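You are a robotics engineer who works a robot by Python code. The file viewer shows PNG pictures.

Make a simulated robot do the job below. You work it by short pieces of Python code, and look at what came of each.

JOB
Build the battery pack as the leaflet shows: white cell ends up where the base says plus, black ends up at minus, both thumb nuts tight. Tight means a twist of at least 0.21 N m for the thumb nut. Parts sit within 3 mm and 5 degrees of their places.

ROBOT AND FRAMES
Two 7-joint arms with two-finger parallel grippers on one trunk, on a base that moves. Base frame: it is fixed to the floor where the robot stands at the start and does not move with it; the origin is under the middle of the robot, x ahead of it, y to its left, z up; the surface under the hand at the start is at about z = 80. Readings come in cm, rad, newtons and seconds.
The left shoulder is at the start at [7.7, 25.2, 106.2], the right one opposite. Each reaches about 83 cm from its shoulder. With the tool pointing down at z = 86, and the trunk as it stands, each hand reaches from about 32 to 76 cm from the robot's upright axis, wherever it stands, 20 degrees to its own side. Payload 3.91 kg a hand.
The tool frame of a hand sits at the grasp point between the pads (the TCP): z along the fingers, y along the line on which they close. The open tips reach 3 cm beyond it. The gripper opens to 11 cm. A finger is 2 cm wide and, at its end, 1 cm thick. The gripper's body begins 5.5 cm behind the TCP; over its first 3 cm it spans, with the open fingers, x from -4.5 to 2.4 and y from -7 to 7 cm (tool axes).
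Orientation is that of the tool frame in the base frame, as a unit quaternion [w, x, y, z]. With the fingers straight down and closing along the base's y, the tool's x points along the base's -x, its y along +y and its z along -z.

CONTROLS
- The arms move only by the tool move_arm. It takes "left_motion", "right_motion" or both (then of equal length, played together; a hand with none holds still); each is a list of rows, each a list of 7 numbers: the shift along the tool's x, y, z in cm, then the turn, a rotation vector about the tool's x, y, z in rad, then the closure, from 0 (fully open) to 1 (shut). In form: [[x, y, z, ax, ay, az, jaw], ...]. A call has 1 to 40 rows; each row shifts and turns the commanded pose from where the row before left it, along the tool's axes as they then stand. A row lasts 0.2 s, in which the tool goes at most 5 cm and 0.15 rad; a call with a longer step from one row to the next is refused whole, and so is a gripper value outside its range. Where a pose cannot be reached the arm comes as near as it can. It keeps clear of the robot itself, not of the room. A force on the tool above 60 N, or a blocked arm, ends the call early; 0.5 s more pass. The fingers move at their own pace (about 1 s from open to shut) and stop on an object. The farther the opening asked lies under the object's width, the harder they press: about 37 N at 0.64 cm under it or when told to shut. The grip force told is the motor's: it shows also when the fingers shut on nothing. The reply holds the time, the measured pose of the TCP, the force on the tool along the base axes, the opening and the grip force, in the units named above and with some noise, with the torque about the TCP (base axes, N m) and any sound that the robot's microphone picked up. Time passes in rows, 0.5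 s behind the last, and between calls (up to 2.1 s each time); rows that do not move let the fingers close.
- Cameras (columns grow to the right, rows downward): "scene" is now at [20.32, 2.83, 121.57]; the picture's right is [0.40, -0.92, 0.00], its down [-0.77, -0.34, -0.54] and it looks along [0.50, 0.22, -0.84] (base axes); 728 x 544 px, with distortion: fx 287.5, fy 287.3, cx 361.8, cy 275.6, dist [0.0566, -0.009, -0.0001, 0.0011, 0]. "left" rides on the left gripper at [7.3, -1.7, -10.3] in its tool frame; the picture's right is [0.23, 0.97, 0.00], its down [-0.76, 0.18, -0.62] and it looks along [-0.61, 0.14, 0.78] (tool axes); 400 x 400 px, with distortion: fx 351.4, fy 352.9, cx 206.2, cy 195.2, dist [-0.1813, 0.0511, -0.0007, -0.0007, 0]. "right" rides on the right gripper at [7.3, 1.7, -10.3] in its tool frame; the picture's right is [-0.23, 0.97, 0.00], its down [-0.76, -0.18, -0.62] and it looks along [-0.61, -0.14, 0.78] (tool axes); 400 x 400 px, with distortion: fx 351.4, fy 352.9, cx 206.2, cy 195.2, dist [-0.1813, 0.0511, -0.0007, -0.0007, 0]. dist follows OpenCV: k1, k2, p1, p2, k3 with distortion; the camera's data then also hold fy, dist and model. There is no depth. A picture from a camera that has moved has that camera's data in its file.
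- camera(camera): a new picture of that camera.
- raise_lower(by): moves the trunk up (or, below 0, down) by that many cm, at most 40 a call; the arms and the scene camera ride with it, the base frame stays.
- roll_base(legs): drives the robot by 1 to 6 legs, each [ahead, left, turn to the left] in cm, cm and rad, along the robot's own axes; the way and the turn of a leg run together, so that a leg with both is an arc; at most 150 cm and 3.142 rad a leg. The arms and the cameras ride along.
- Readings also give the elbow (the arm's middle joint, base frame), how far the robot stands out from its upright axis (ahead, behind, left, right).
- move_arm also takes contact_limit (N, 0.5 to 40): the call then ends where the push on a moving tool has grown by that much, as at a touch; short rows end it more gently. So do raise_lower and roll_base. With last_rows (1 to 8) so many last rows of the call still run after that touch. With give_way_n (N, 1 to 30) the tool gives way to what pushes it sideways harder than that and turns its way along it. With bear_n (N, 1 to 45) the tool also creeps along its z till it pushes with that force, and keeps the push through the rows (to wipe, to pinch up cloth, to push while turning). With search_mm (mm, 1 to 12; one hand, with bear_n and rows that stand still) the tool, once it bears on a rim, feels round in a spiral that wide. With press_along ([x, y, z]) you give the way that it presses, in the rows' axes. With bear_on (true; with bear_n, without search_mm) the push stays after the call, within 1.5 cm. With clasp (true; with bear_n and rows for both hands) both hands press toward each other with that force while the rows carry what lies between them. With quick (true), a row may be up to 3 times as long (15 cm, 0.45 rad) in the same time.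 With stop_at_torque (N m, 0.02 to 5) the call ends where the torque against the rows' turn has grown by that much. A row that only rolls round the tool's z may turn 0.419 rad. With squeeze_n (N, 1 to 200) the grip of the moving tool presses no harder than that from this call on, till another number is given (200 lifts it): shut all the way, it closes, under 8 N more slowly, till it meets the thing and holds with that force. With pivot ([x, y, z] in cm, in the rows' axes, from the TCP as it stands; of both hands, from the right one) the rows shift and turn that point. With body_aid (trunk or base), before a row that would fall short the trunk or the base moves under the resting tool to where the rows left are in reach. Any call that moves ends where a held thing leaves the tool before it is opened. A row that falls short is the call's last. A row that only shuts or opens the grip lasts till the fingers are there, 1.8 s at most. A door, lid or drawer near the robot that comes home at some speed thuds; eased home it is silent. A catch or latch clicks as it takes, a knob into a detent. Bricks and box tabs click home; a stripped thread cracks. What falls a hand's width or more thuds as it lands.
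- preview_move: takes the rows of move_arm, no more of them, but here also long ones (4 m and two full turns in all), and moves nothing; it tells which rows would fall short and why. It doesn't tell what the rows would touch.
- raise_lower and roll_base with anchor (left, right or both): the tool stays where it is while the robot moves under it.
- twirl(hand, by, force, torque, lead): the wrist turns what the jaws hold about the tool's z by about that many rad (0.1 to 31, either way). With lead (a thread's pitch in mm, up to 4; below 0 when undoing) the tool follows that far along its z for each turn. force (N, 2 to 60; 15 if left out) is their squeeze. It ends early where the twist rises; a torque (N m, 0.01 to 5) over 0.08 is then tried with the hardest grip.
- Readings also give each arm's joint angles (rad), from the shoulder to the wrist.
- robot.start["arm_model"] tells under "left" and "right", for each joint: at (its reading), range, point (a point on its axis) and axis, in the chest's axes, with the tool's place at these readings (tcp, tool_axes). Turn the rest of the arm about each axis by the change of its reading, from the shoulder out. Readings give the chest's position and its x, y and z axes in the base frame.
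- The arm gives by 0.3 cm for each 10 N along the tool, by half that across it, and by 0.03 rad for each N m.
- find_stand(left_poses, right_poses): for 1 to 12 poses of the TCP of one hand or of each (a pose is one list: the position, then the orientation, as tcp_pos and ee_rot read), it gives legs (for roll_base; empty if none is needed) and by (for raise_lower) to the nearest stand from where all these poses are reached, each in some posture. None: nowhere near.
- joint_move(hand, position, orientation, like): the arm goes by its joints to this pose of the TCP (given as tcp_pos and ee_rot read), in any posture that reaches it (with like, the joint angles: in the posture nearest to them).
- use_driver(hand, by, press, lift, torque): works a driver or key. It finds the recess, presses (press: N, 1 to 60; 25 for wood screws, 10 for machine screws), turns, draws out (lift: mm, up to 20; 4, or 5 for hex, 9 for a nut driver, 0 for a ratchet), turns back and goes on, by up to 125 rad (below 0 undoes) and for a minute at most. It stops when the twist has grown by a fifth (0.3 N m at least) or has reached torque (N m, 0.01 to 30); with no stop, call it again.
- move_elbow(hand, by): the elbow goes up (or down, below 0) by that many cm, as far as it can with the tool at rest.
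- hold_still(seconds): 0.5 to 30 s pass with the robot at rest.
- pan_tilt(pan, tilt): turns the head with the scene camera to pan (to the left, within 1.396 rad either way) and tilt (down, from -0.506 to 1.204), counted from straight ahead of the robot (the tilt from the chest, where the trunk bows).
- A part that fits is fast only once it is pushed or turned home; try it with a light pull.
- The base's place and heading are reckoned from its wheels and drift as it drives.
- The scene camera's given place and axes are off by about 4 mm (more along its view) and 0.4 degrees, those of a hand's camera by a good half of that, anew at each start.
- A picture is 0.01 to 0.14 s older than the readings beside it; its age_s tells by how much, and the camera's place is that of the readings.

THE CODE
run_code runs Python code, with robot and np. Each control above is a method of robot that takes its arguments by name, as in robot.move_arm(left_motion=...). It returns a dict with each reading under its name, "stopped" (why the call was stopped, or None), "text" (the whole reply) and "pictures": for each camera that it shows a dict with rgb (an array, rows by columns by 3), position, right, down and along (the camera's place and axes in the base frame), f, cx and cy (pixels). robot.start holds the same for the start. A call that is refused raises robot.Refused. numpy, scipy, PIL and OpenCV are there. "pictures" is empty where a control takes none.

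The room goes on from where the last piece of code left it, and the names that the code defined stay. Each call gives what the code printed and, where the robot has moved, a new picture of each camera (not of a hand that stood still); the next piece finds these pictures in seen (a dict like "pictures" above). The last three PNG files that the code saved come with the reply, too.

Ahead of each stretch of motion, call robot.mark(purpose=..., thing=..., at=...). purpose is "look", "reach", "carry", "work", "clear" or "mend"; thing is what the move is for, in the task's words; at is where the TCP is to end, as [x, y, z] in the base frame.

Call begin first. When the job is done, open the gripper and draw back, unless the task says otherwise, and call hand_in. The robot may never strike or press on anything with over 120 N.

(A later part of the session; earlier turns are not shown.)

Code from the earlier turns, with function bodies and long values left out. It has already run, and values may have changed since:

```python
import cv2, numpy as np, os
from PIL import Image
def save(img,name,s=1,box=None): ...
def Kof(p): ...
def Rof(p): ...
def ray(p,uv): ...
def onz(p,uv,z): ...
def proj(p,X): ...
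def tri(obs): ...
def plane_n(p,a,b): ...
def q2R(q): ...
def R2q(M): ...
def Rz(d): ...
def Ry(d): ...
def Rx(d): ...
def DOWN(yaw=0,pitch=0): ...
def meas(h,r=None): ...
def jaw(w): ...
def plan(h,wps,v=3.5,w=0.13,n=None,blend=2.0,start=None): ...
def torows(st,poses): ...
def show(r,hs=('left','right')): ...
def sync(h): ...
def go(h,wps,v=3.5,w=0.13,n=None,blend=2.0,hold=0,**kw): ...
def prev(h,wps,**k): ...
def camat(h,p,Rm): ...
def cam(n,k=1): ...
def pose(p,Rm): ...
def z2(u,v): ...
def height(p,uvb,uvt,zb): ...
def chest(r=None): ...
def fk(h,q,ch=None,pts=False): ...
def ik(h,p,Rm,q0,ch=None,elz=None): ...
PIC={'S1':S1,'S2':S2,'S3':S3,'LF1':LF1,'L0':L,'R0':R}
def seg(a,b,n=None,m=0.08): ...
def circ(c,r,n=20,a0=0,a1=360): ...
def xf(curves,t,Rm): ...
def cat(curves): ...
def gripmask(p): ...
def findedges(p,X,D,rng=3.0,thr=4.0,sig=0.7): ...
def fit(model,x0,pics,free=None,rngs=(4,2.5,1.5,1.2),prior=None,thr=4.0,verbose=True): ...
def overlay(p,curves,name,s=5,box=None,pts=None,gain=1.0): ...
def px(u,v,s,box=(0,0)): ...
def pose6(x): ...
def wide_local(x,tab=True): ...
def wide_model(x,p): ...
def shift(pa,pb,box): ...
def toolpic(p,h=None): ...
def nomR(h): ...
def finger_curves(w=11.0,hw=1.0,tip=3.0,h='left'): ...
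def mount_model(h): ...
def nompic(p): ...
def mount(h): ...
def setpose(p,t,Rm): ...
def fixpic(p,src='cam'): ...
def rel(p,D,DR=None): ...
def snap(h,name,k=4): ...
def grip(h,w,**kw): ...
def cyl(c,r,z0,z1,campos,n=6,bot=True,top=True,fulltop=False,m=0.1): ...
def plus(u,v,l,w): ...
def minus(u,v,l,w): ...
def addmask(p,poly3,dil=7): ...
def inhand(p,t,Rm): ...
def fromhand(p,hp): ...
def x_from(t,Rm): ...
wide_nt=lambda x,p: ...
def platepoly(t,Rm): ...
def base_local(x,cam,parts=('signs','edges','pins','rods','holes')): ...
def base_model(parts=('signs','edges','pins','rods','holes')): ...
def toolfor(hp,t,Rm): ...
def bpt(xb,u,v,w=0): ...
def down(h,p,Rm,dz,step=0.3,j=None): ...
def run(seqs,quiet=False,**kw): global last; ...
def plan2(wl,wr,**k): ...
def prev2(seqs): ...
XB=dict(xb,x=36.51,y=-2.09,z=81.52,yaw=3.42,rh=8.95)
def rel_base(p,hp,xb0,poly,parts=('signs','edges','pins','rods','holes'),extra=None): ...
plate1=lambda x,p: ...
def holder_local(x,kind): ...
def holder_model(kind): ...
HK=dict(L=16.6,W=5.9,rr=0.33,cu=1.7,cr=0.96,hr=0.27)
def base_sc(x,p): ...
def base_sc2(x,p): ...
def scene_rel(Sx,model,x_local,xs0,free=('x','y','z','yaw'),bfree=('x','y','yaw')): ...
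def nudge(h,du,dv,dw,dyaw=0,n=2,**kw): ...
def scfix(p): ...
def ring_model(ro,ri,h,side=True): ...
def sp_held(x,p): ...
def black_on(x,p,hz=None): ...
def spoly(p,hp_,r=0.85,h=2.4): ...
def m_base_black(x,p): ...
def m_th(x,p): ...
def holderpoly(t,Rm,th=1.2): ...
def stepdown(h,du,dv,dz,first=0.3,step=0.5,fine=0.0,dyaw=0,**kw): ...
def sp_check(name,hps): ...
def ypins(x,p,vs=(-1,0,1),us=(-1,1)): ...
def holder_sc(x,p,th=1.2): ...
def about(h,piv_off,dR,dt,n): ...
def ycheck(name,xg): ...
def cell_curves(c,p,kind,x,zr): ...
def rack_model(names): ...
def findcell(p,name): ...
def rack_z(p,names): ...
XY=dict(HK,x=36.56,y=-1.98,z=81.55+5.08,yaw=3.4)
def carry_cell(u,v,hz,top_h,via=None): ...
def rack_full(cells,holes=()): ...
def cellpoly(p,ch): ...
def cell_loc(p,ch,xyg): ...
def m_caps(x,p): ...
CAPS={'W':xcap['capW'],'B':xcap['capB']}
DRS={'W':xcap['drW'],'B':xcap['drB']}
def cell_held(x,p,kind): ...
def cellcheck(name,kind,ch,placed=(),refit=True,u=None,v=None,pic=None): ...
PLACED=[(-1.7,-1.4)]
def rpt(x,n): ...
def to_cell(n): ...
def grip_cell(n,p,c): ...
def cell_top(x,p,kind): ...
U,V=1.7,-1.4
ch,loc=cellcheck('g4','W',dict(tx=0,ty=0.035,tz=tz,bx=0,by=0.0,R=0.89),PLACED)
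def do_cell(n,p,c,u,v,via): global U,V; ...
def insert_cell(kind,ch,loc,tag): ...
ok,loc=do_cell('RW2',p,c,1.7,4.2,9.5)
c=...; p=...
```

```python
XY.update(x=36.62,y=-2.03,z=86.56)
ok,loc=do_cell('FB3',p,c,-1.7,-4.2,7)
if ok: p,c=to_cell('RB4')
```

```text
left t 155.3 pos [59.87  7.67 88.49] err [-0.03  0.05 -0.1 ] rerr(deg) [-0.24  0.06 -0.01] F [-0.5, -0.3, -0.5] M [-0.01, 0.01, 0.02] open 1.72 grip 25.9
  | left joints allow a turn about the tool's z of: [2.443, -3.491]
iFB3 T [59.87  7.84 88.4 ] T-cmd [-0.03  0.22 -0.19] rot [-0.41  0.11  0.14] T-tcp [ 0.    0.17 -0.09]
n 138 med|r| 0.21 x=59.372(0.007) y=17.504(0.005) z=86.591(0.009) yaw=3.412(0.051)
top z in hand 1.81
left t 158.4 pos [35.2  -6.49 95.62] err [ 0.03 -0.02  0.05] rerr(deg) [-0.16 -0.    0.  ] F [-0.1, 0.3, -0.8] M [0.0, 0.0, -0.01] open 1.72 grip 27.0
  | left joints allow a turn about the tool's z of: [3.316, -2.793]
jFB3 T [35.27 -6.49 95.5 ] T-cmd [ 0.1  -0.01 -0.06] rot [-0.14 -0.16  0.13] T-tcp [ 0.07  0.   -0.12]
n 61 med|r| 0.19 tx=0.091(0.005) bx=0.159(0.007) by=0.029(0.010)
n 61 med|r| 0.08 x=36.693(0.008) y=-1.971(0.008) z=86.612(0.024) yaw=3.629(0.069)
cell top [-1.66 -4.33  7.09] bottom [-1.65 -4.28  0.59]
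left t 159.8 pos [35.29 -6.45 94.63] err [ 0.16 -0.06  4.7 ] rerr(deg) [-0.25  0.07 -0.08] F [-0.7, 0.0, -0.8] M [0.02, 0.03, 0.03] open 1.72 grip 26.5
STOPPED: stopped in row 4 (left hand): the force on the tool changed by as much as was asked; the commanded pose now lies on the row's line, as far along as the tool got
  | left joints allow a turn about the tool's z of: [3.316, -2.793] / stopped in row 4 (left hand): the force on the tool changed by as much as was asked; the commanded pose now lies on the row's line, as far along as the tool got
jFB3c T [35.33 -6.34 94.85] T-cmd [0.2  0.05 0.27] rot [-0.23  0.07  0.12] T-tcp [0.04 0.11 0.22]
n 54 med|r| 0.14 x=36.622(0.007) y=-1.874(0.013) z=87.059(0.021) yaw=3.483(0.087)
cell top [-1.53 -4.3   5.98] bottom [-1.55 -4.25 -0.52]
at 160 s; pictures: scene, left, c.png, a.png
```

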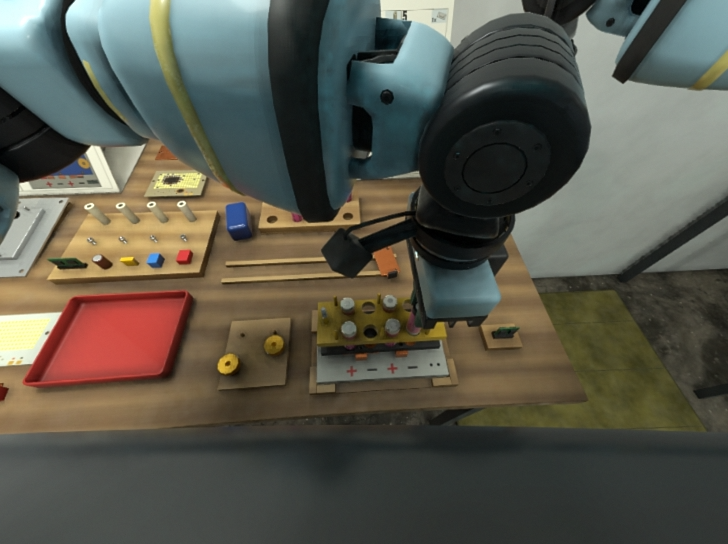

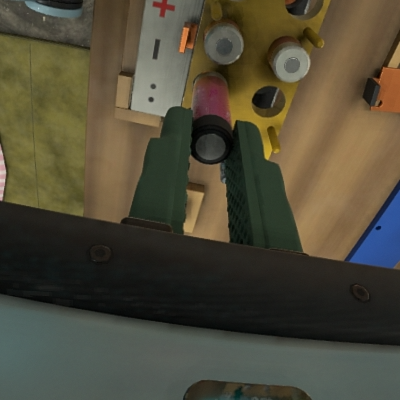

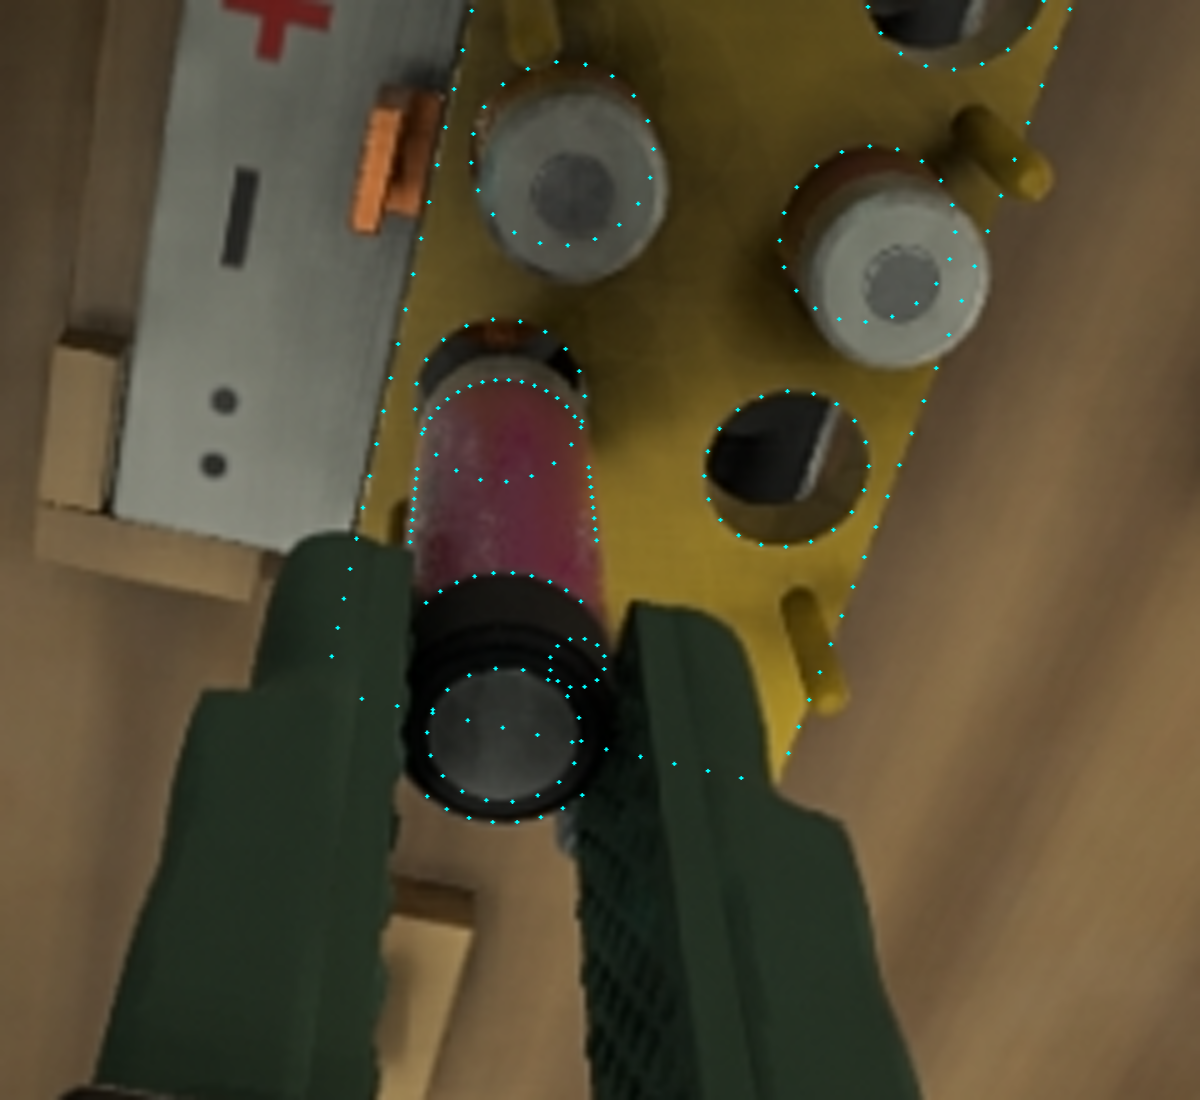

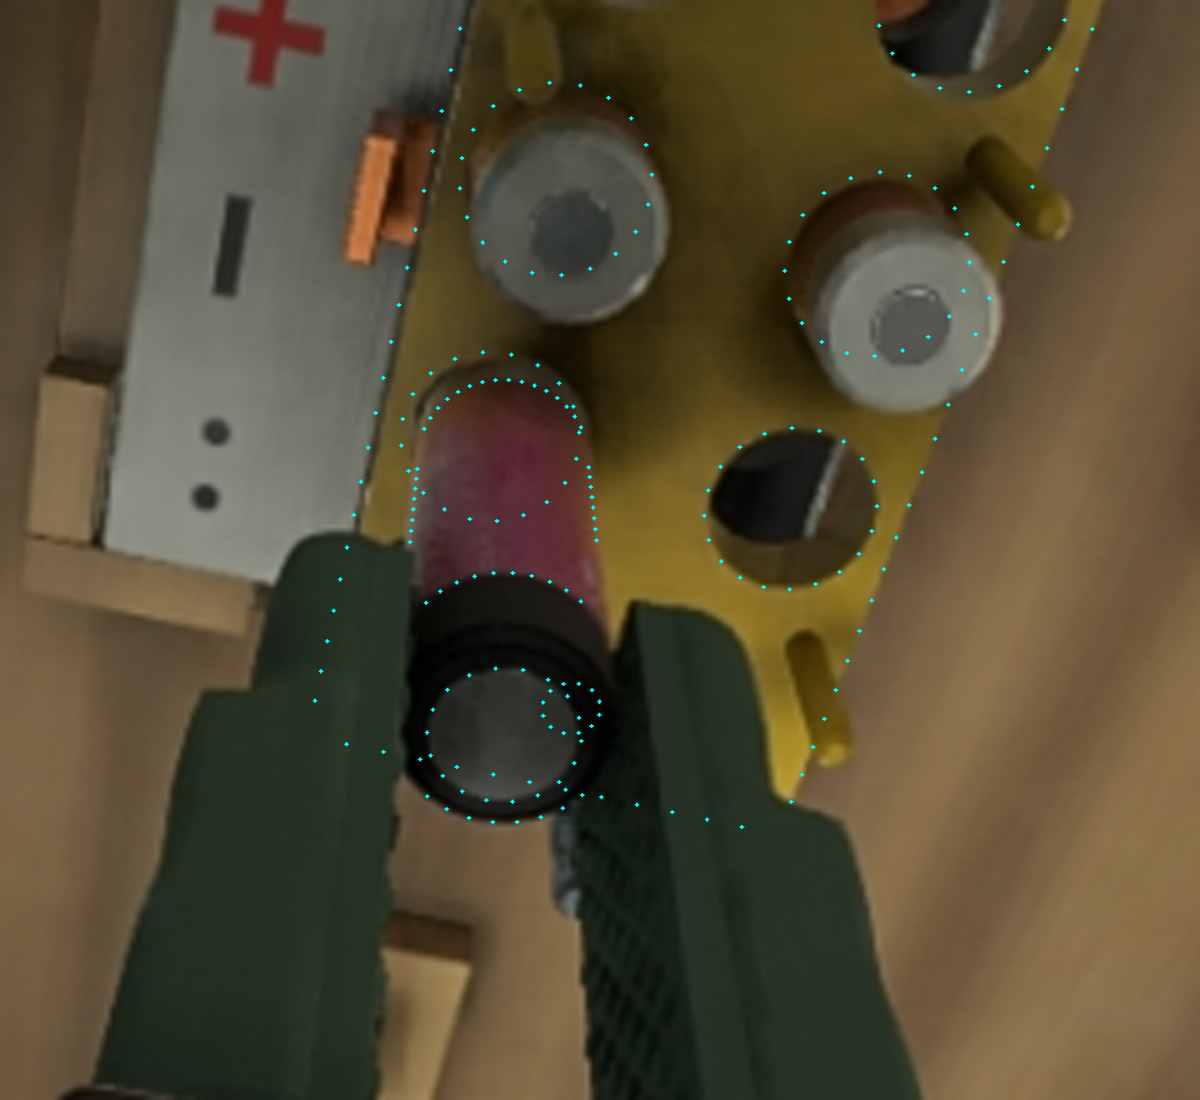

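```python
YP=dict(pu=2.4,pv=5.8,pr=0.232,ph=2.22)
YB=dict(bu=0.01,bv=-0.04,bw=-5.05)
def pack_model(x,p,pins=True,signs=True):
    t,Rm=pose6(x); cam_=Rm.T@(p['position']-t); o=holder_local(HK,'yellow')
    if pins:
        for s in(-1,1):
            for k in(-1,0,1): o+=cyl((s*2.4,k*5.8),0.232,0,2.22,cam_,n=6,bot=True,top=True)
    if signs:
        b=base_local(XB,cam_,('signs','holes'))+[seg((XB['uf'],-6,0),(XB['uf'],6,0),20,0)]
        o+=xf(b,np.array([x.get('bu',YB['bu']),x.get('bv',YB['bv']),x.get('bw',YB['bw'])]),np.eye(3))
    return xf(o,t,Rm)
def maskplaced(q,placed,x=None):
    for (pu,pv) in placed: q=addmask(q,np.vstack([circ(bpt(x or XY,pu,pv,w),0.95,12)[0] for w in(0,1.7)]),3)
    return q
for n in('g1','g2','g4','jFW4','jRW2','jFB3'):
    p_=PIC[n]; q=addmask(p_,cellpoly(p_,dict(tx=0.05,ty=.03,tz=1.8,bx=0.1,by=0)))
    q=maskplaced(q,{'g1':[],'g2':[],'g4':PLACED[:1],'jFW4':PLACED[:2],'jRW2':PLACED[:3],'jFB3':PLACED[:4]}[n])
    fit(pack_model,dict(XY,**YB),[q],free=['x','y','z','yaw','bu','bv','bw'],rngs=(5,3,2,1.2))
```

```text
n 228 med|r| 0.11 x=36.674(0.005) y=-2.039(0.005) z=86.474(0.017) yaw=3.342(0.046) bu=-0.040(0.008) bv=-0.106(0.021) bw=-5.081(0.054)
n 229 med|r| 0.09 x=36.681(0.004) y=-1.854(0.005) z=86.563(0.013) yaw=3.343(0.045) bu=-0.046(0.007) bv=-0.099(0.020) bw=-5.103(0.049)
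n 213 med|r| 0.13 x=36.810(0.003) y=-2.008(0.006) z=86.580(0.015) yaw=3.314(0.038) bu=-0.068(0.013) bv=-0.096(0.022) bw=-5.115(0.058)
n 220 med|r| 0.15 x=36.606(0.006) y=-1.990(0.006) z=86.582(0.017) yaw=3.315(0.043) bu=-0.036(0.008) bv=-0.048(0.018) bw=-4.990(0.044)
n 279 med|r| 0.16 x=36.634(0.003) y=-2.146(0.006) z=86.481(0.013) yaw=3.420(0.026) bu=-0.053(0.008) bv=0.047(0.015) bw=-5.036(0.031)
n 169 med|r| 0.13 x=36.700(0.005) y=-1.977(0.005) z=86.591(0.017) yaw=3.576(0.047) bu=-0.041(0.009) bv=-0.071(0.024) bw=-5.123(0.072)
at 160 s; pictures: none, as the robot has not moved
```

```python
import inspect
print(ch)
p=snap('left','jFB3d')
Image.fromarray(cv2.resize(p['rgb'],None,fx=3,fy=3,interpolation=cv2.INTER_CUBIC)).save('a.png')
```

```text
{'tx': 0.0727033251582749, 'ty': 0.035, 'tz': np.float64(1.923666936060414), 'bx': 0.10468539115620434, 'by': 0.09103124039180054, 'R': 0.89}
jFB3d T [35.33 -6.34 94.85] T-cmd [0.2  0.05 0.27] rot [-0.23  0.07  0.12] T-tcp [0.04 0.11 0.22]
at 160 s; pictures: a.png
```

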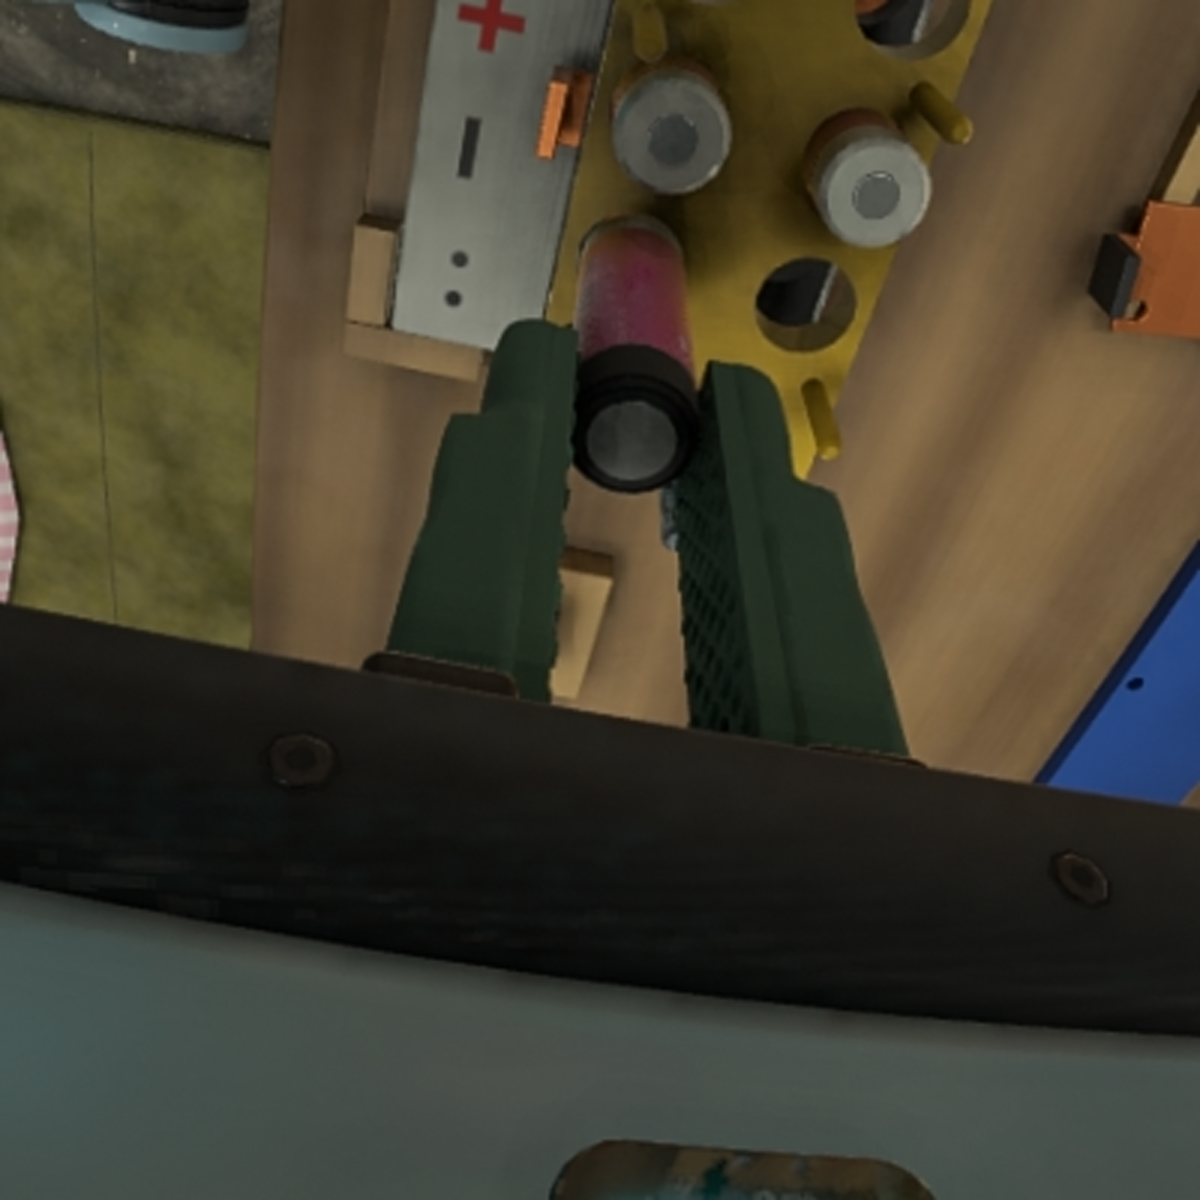

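```python
YB.update(bu=-0.045,bv=-0.07,bw=-5.08)
ch=dict(tx=.091,ty=.035,tz=1.81,bx=.159,by=.029,R=.89)
p=PIC['jFB3d']
ch2=fit(lambda x,p:cell_held(x,p,'B'),ch,[p],free=['tx','bx','by'],rngs=(5,3,2,1.2))
q=maskplaced(addmask(p,cellpoly(p,ch2)),PLACED)
xyg=fit(pack_model,dict(XY,x=36.72,y=-1.9,z=86.75),[q],free=['x','y','z','yaw'],rngs=(4,3,2,1.2))
print(cell_loc(p,ch2,xyg))
overlay(q,pack_model(xyg,q)+cell_held(ch2,p,'B'),'a.png',5,(110,0,350,220))
Image.fromarray(cv2.resize(np.clip(p['rgb'][55:125,180:250]*1.8,0,255).astype(np.uint8),None,fx=14,fy=14,interpolation=cv2.INTER_CUBIC)).save('b.png')
```

```text
n 62 med|r| 0.40 tx=0.083(0.005) bx=0.437(0.013) by=-0.040(0.014)
n 177 med|r| 0.14 x=36.739(0.004) y=-1.992(0.004) z=86.749(0.012) yaw=3.477(0.040)
[array([-1.64, -4.18,  6.29]), array([-1.72, -3.85, -0.21])]
at 160 s; pictures: a.png, b.png
```

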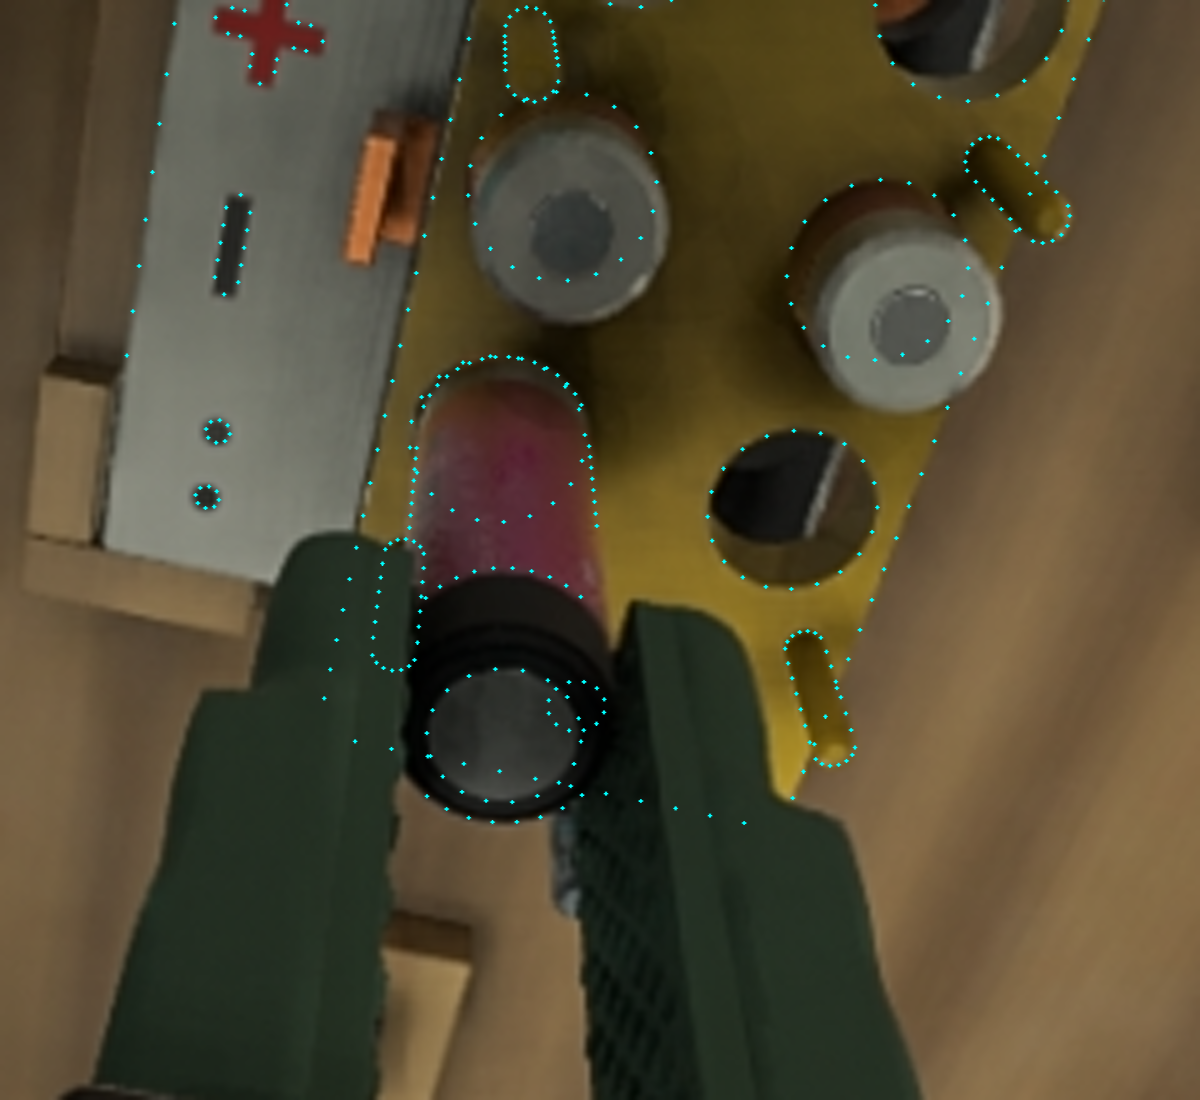

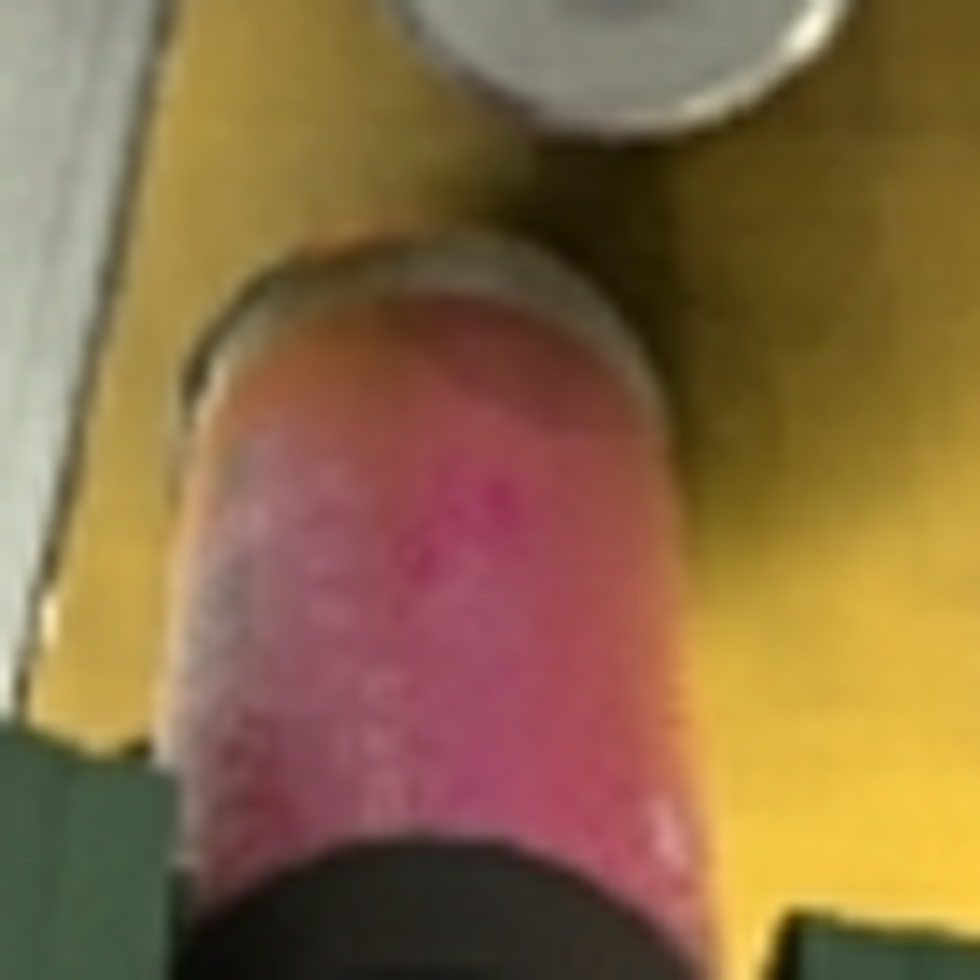

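```python
print(cell_loc(p,ch,xyg))
def crop(p,box,s,g=1.8): return cv2.resize(np.clip(p['rgb'][box[1]:box[3],box[0]:box[2]]*g,0,255).astype(np.uint8),None,fx=s,fy=s,interpolation=cv2.INTER_CUBIC)
ims=[]
for nm in ('jFB3','jFB3d'):
    pp=PIC[nm]
    overlay(pp,cell_held(ch,pp,'B'),'t.png',10,(180,55,250,175),gain=1.8); ims.append(np.array(Image.open('t.png')))
Image.fromarray(np.hstack(ims)).save('a.png')
overlay(q,pack_model(xyg,q),'b.png',14,(180,55,250,125),gain=1.8)
print(CAPS,DRS)
```

```text
[array([-1.64, -4.17,  6.29]), array([-1.66, -4.13, -0.21])]
{'W': 0.9464429432012789, 'B': 1.0694101666346458} {'W': 0.11118650029730984, 'B': 0.13002028747467792}
at 160 s; pictures: t.png, a.png, b.png
```

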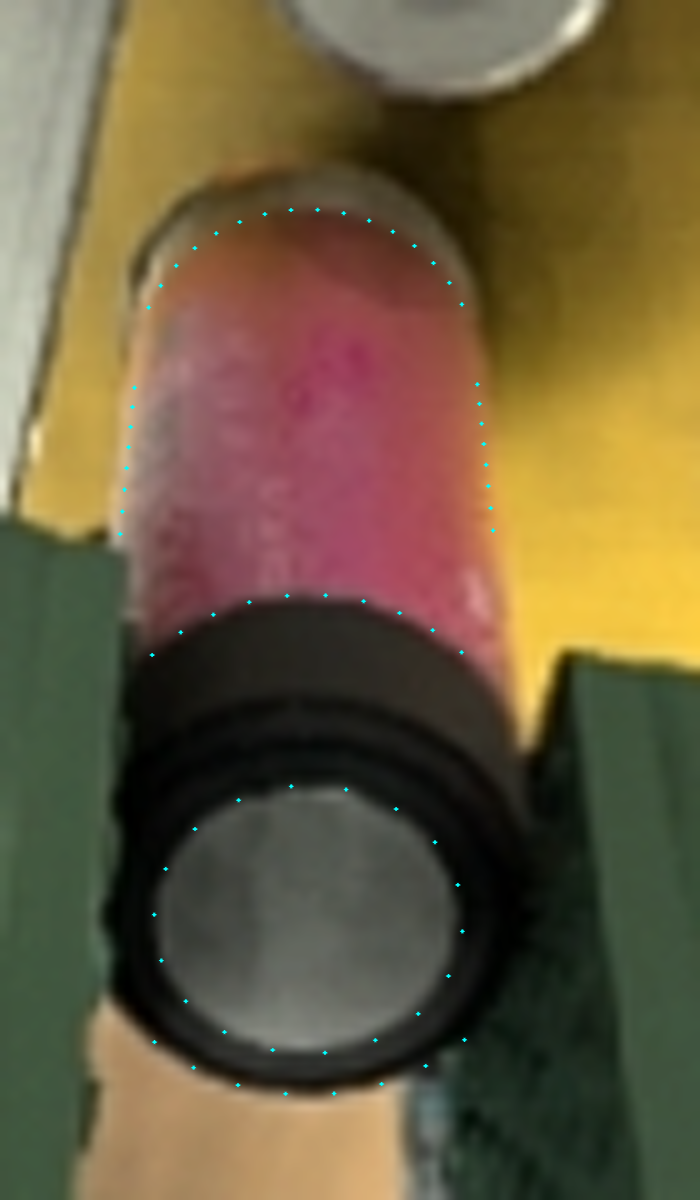

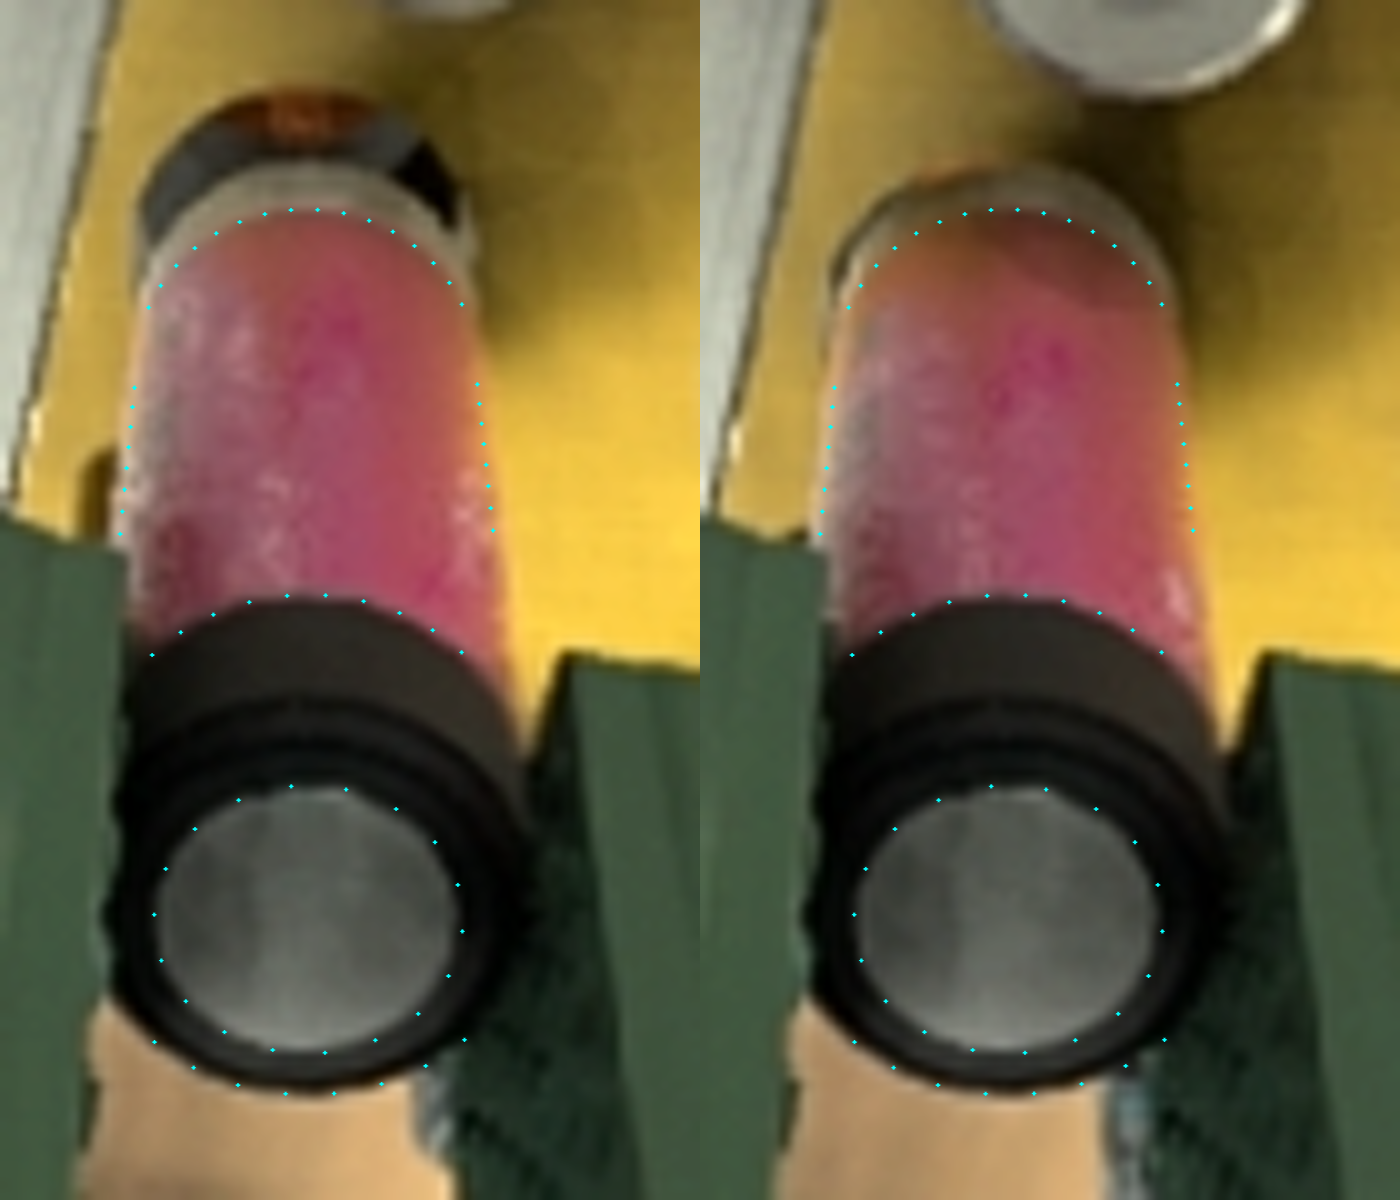

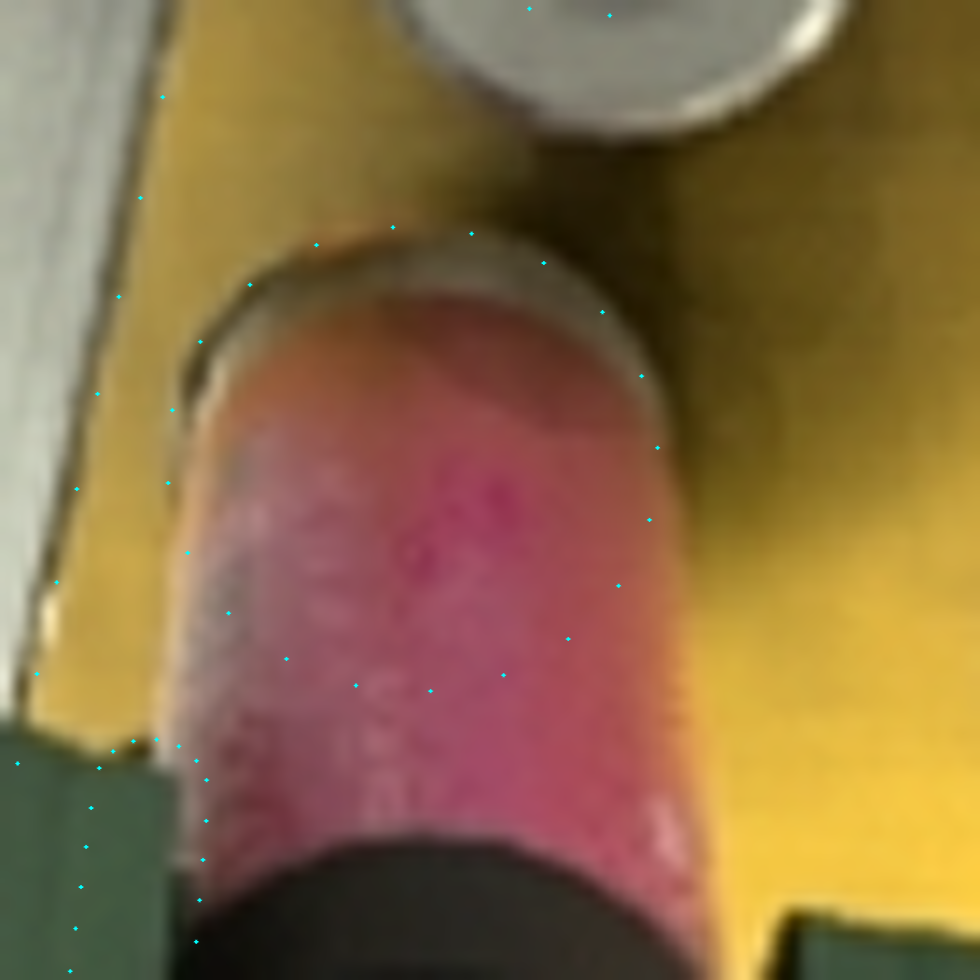

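```python
def cellcheck(name,kind,ch,placed=(),refit=True,pic=None,x0=None):
    global XYL
    p=pic or snap('left',name)
    if refit: ch=fit(lambda x,p:cell_held(x,p,kind),ch,[p],free=['tx','bx','by'],rngs=(3,2,1.2))
    q=maskplaced(addmask(p,cellpoly(p,ch)),placed)
    best=None
    for s0 in ([XY,XYL] if x0 is None else [x0]):
        xyg=fit(pack_model,s0,[q],free=['x','y','z','yaw'],rngs=(5,3,2,1.2))
        e,n,ok=findedges(q,*cat(pack_model(xyg,q)),rng=1.2,thr=4.0); r=np.abs(((proj(q,cat(pack_model(xyg,q))[0])-e)*n).sum(1))[ok]
        sc=(r<0.4).sum()
        if best is None or sc>best[0]: best=(sc,xyg)
    xyg=best[1]; XYL=dict(xyg)
    loc=cell_loc(p,ch,xyg); print('cell top',loc[0],'bottom',loc[1])
    overlay(q,pack_model(xyg,q)+cell_held(ch,p,kind),'a.png',5,(110,0,350,220))
    return ch,loc
XYL=dict(xyg)
robot.mark(purpose='mend',thing='cell, black end up',at=[35.3,-6.45,90.0])
r=nudge('left',-0.06,-0.07,0.05,n=1)
_,loc=cellcheck('jFB3e','B',ch,PLACED,refit=False)
Image.fromarray(crop(PIC['jFB3e'],(180,55,250,125),14)).save('b.png')
```

```text
left t 160.4 pos [35.24 -6.51 94.79] err [ 0.17 -0.05  0.16] rerr(deg) [-0.25  0.07 -0.08] F [-0.6, 0.2, -0.5] M [0.02, 0.0, 0.02] open 1.72 grip 26.7
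  | left joints allow a turn about the tool's z of: [3.316, -2.793]
jFB3e T [35.3  -6.48 94.79] T-cmd [ 0.23 -0.02  0.17] rot [-0.2   0.07 -0.02] T-tcp [0.06 0.03 0.  ]
n 167 med|r| 0.14 x=36.729(0.004) y=-2.019(0.004) z=86.611(0.012) yaw=3.370(0.046)
n 167 med|r| 0.14 x=36.729(0.004) y=-2.019(0.004) z=86.611(0.012) yaw=3.370(0.046)
cell top [-1.65 -4.29  6.37] bottom [-1.67 -4.24 -0.13]
at 160 s; pictures: scene, a.png, b.png
```

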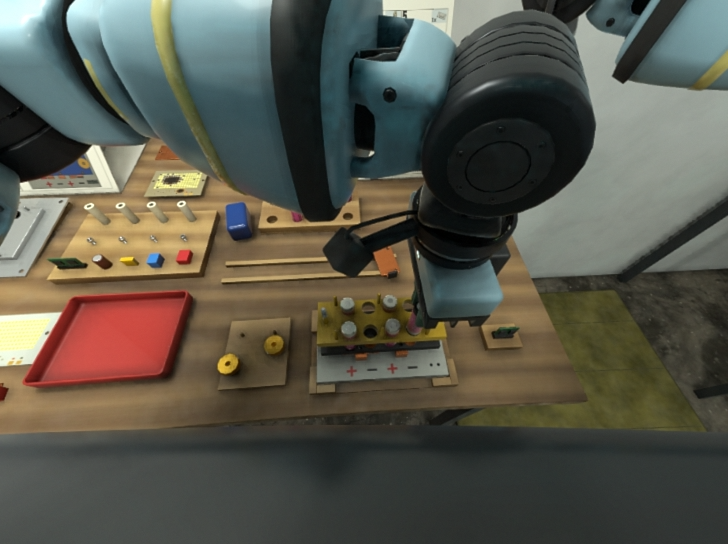

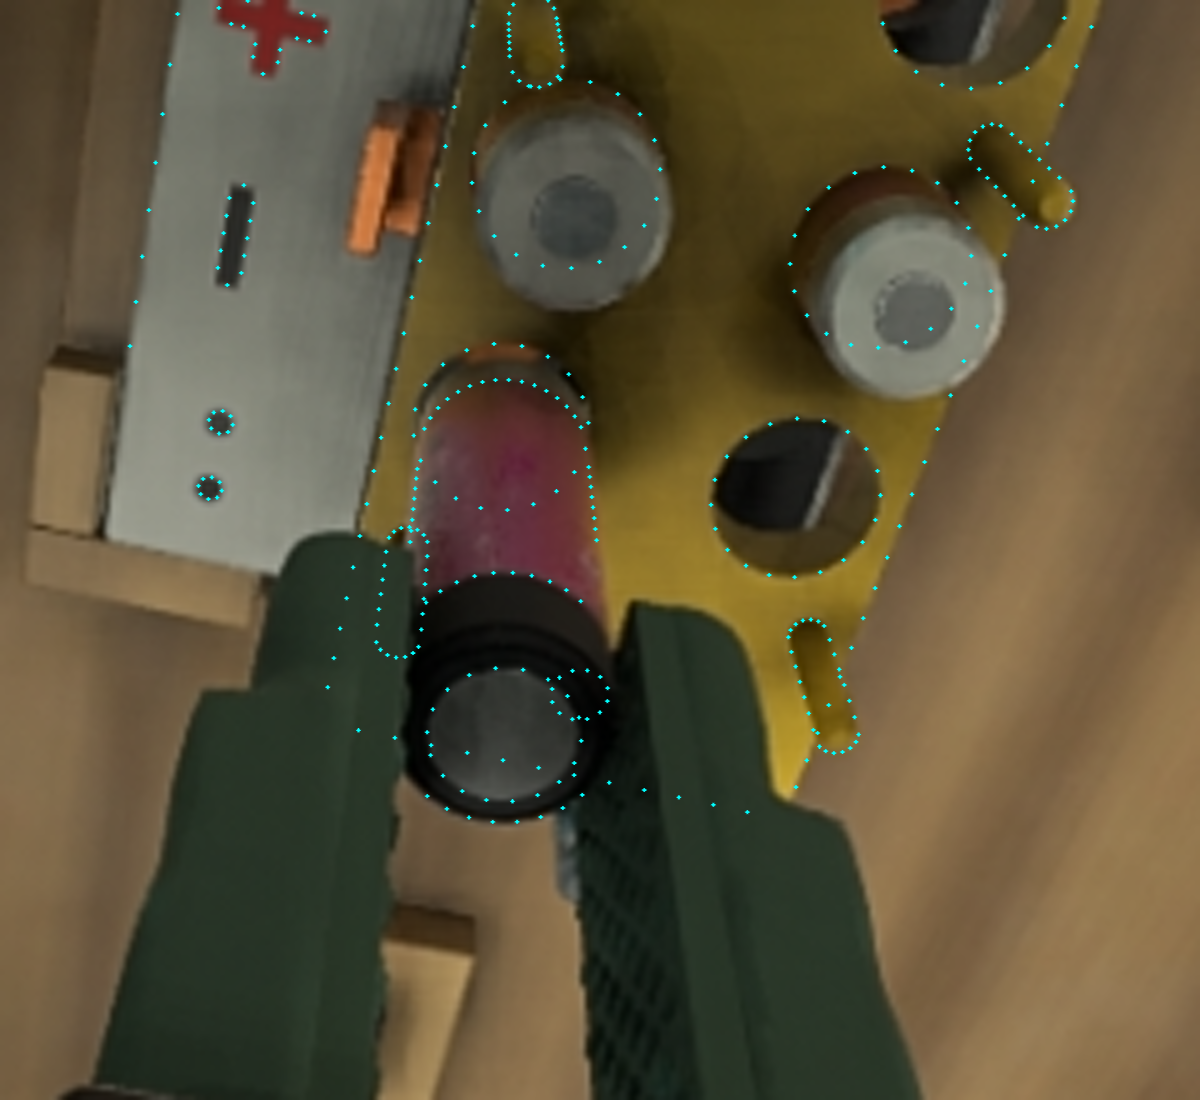

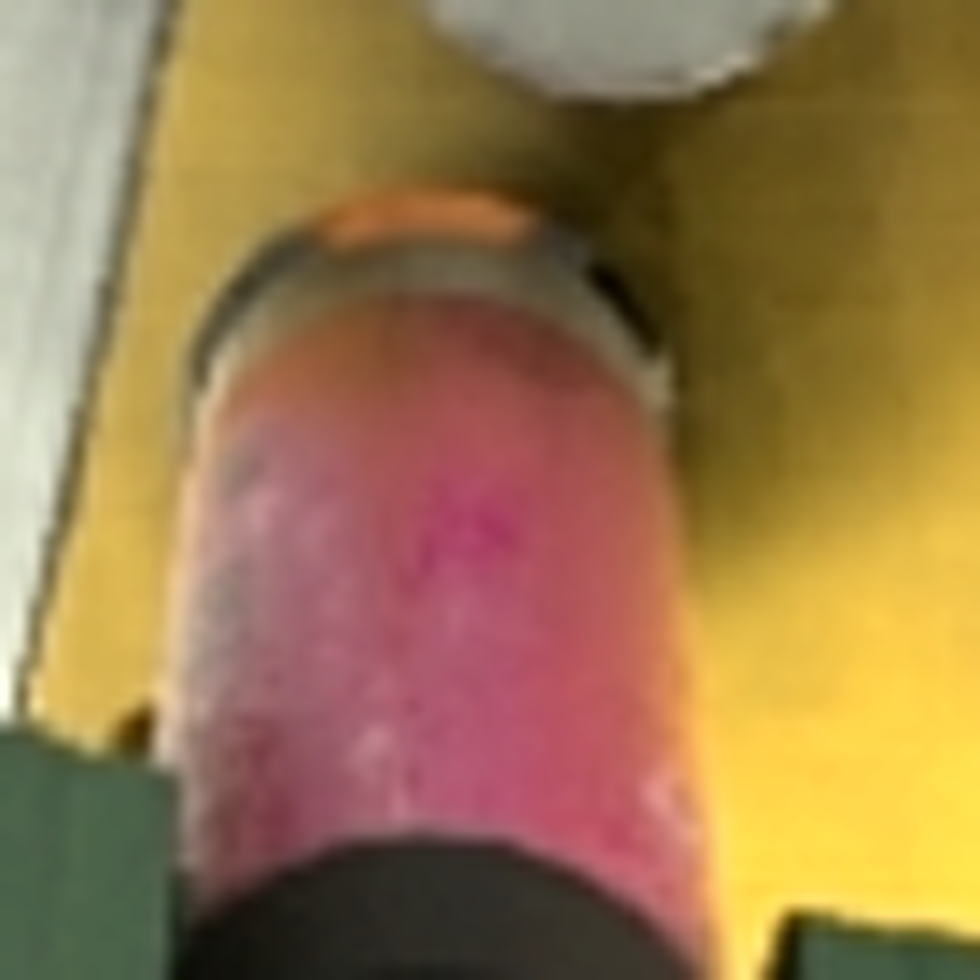

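```python
robot.mark(purpose='carry',thing='cell, black end up',at=[35.25,-6.45,89.9])
r=stepdown('left',0.0,0.02,loc[1][2]+5.1,first=0.2,step=0.48,fine=0.6,contact_limit=5)
_,loc=cellcheck('jFB3f','B',ch,PLACED,refit=False)
```

```text
left t 163.7 pos [35.13 -6.37 90.08] err [0.06 0.07 0.43] rerr(deg) [-0.25  0.07 -0.08] F [0.4, 0.0, 0.5] M [0.01, -0.01, 0.01] open 1.72 grip 26.9
STOPPED: stopped in row 13 (left hand): the force on the tool changed by as much as was asked; the commanded pose now lies on the row's line, as far along as the tool got
  | left joints allow a turn about the tool's z of: [3.316, -2.618] / stopped in row 13 (left hand): the force on the tool changed by as much as was asked; the commanded pose now lies on the row's line, as far along as the tool got
jFB3f T [35.28 -6.35 90.05] T-cmd [0.21 0.1  0.13] rot [-0.24  0.06  0.08] T-tcp [ 0.15  0.02 -0.03]
n 192 med|r| 0.15 x=36.723(0.003) y=-1.986(0.003) z=86.572(0.007) yaw=3.447(0.029)
n 192 med|r| 0.15 x=36.723(0.003) y=-1.986(0.003) z=86.572(0.007) yaw=3.447(0.029)
cell top [-1.67 -4.18  1.67] bottom [-1.69 -4.14 -4.83]
at 164 s; pictures: scene, left, a.png
```

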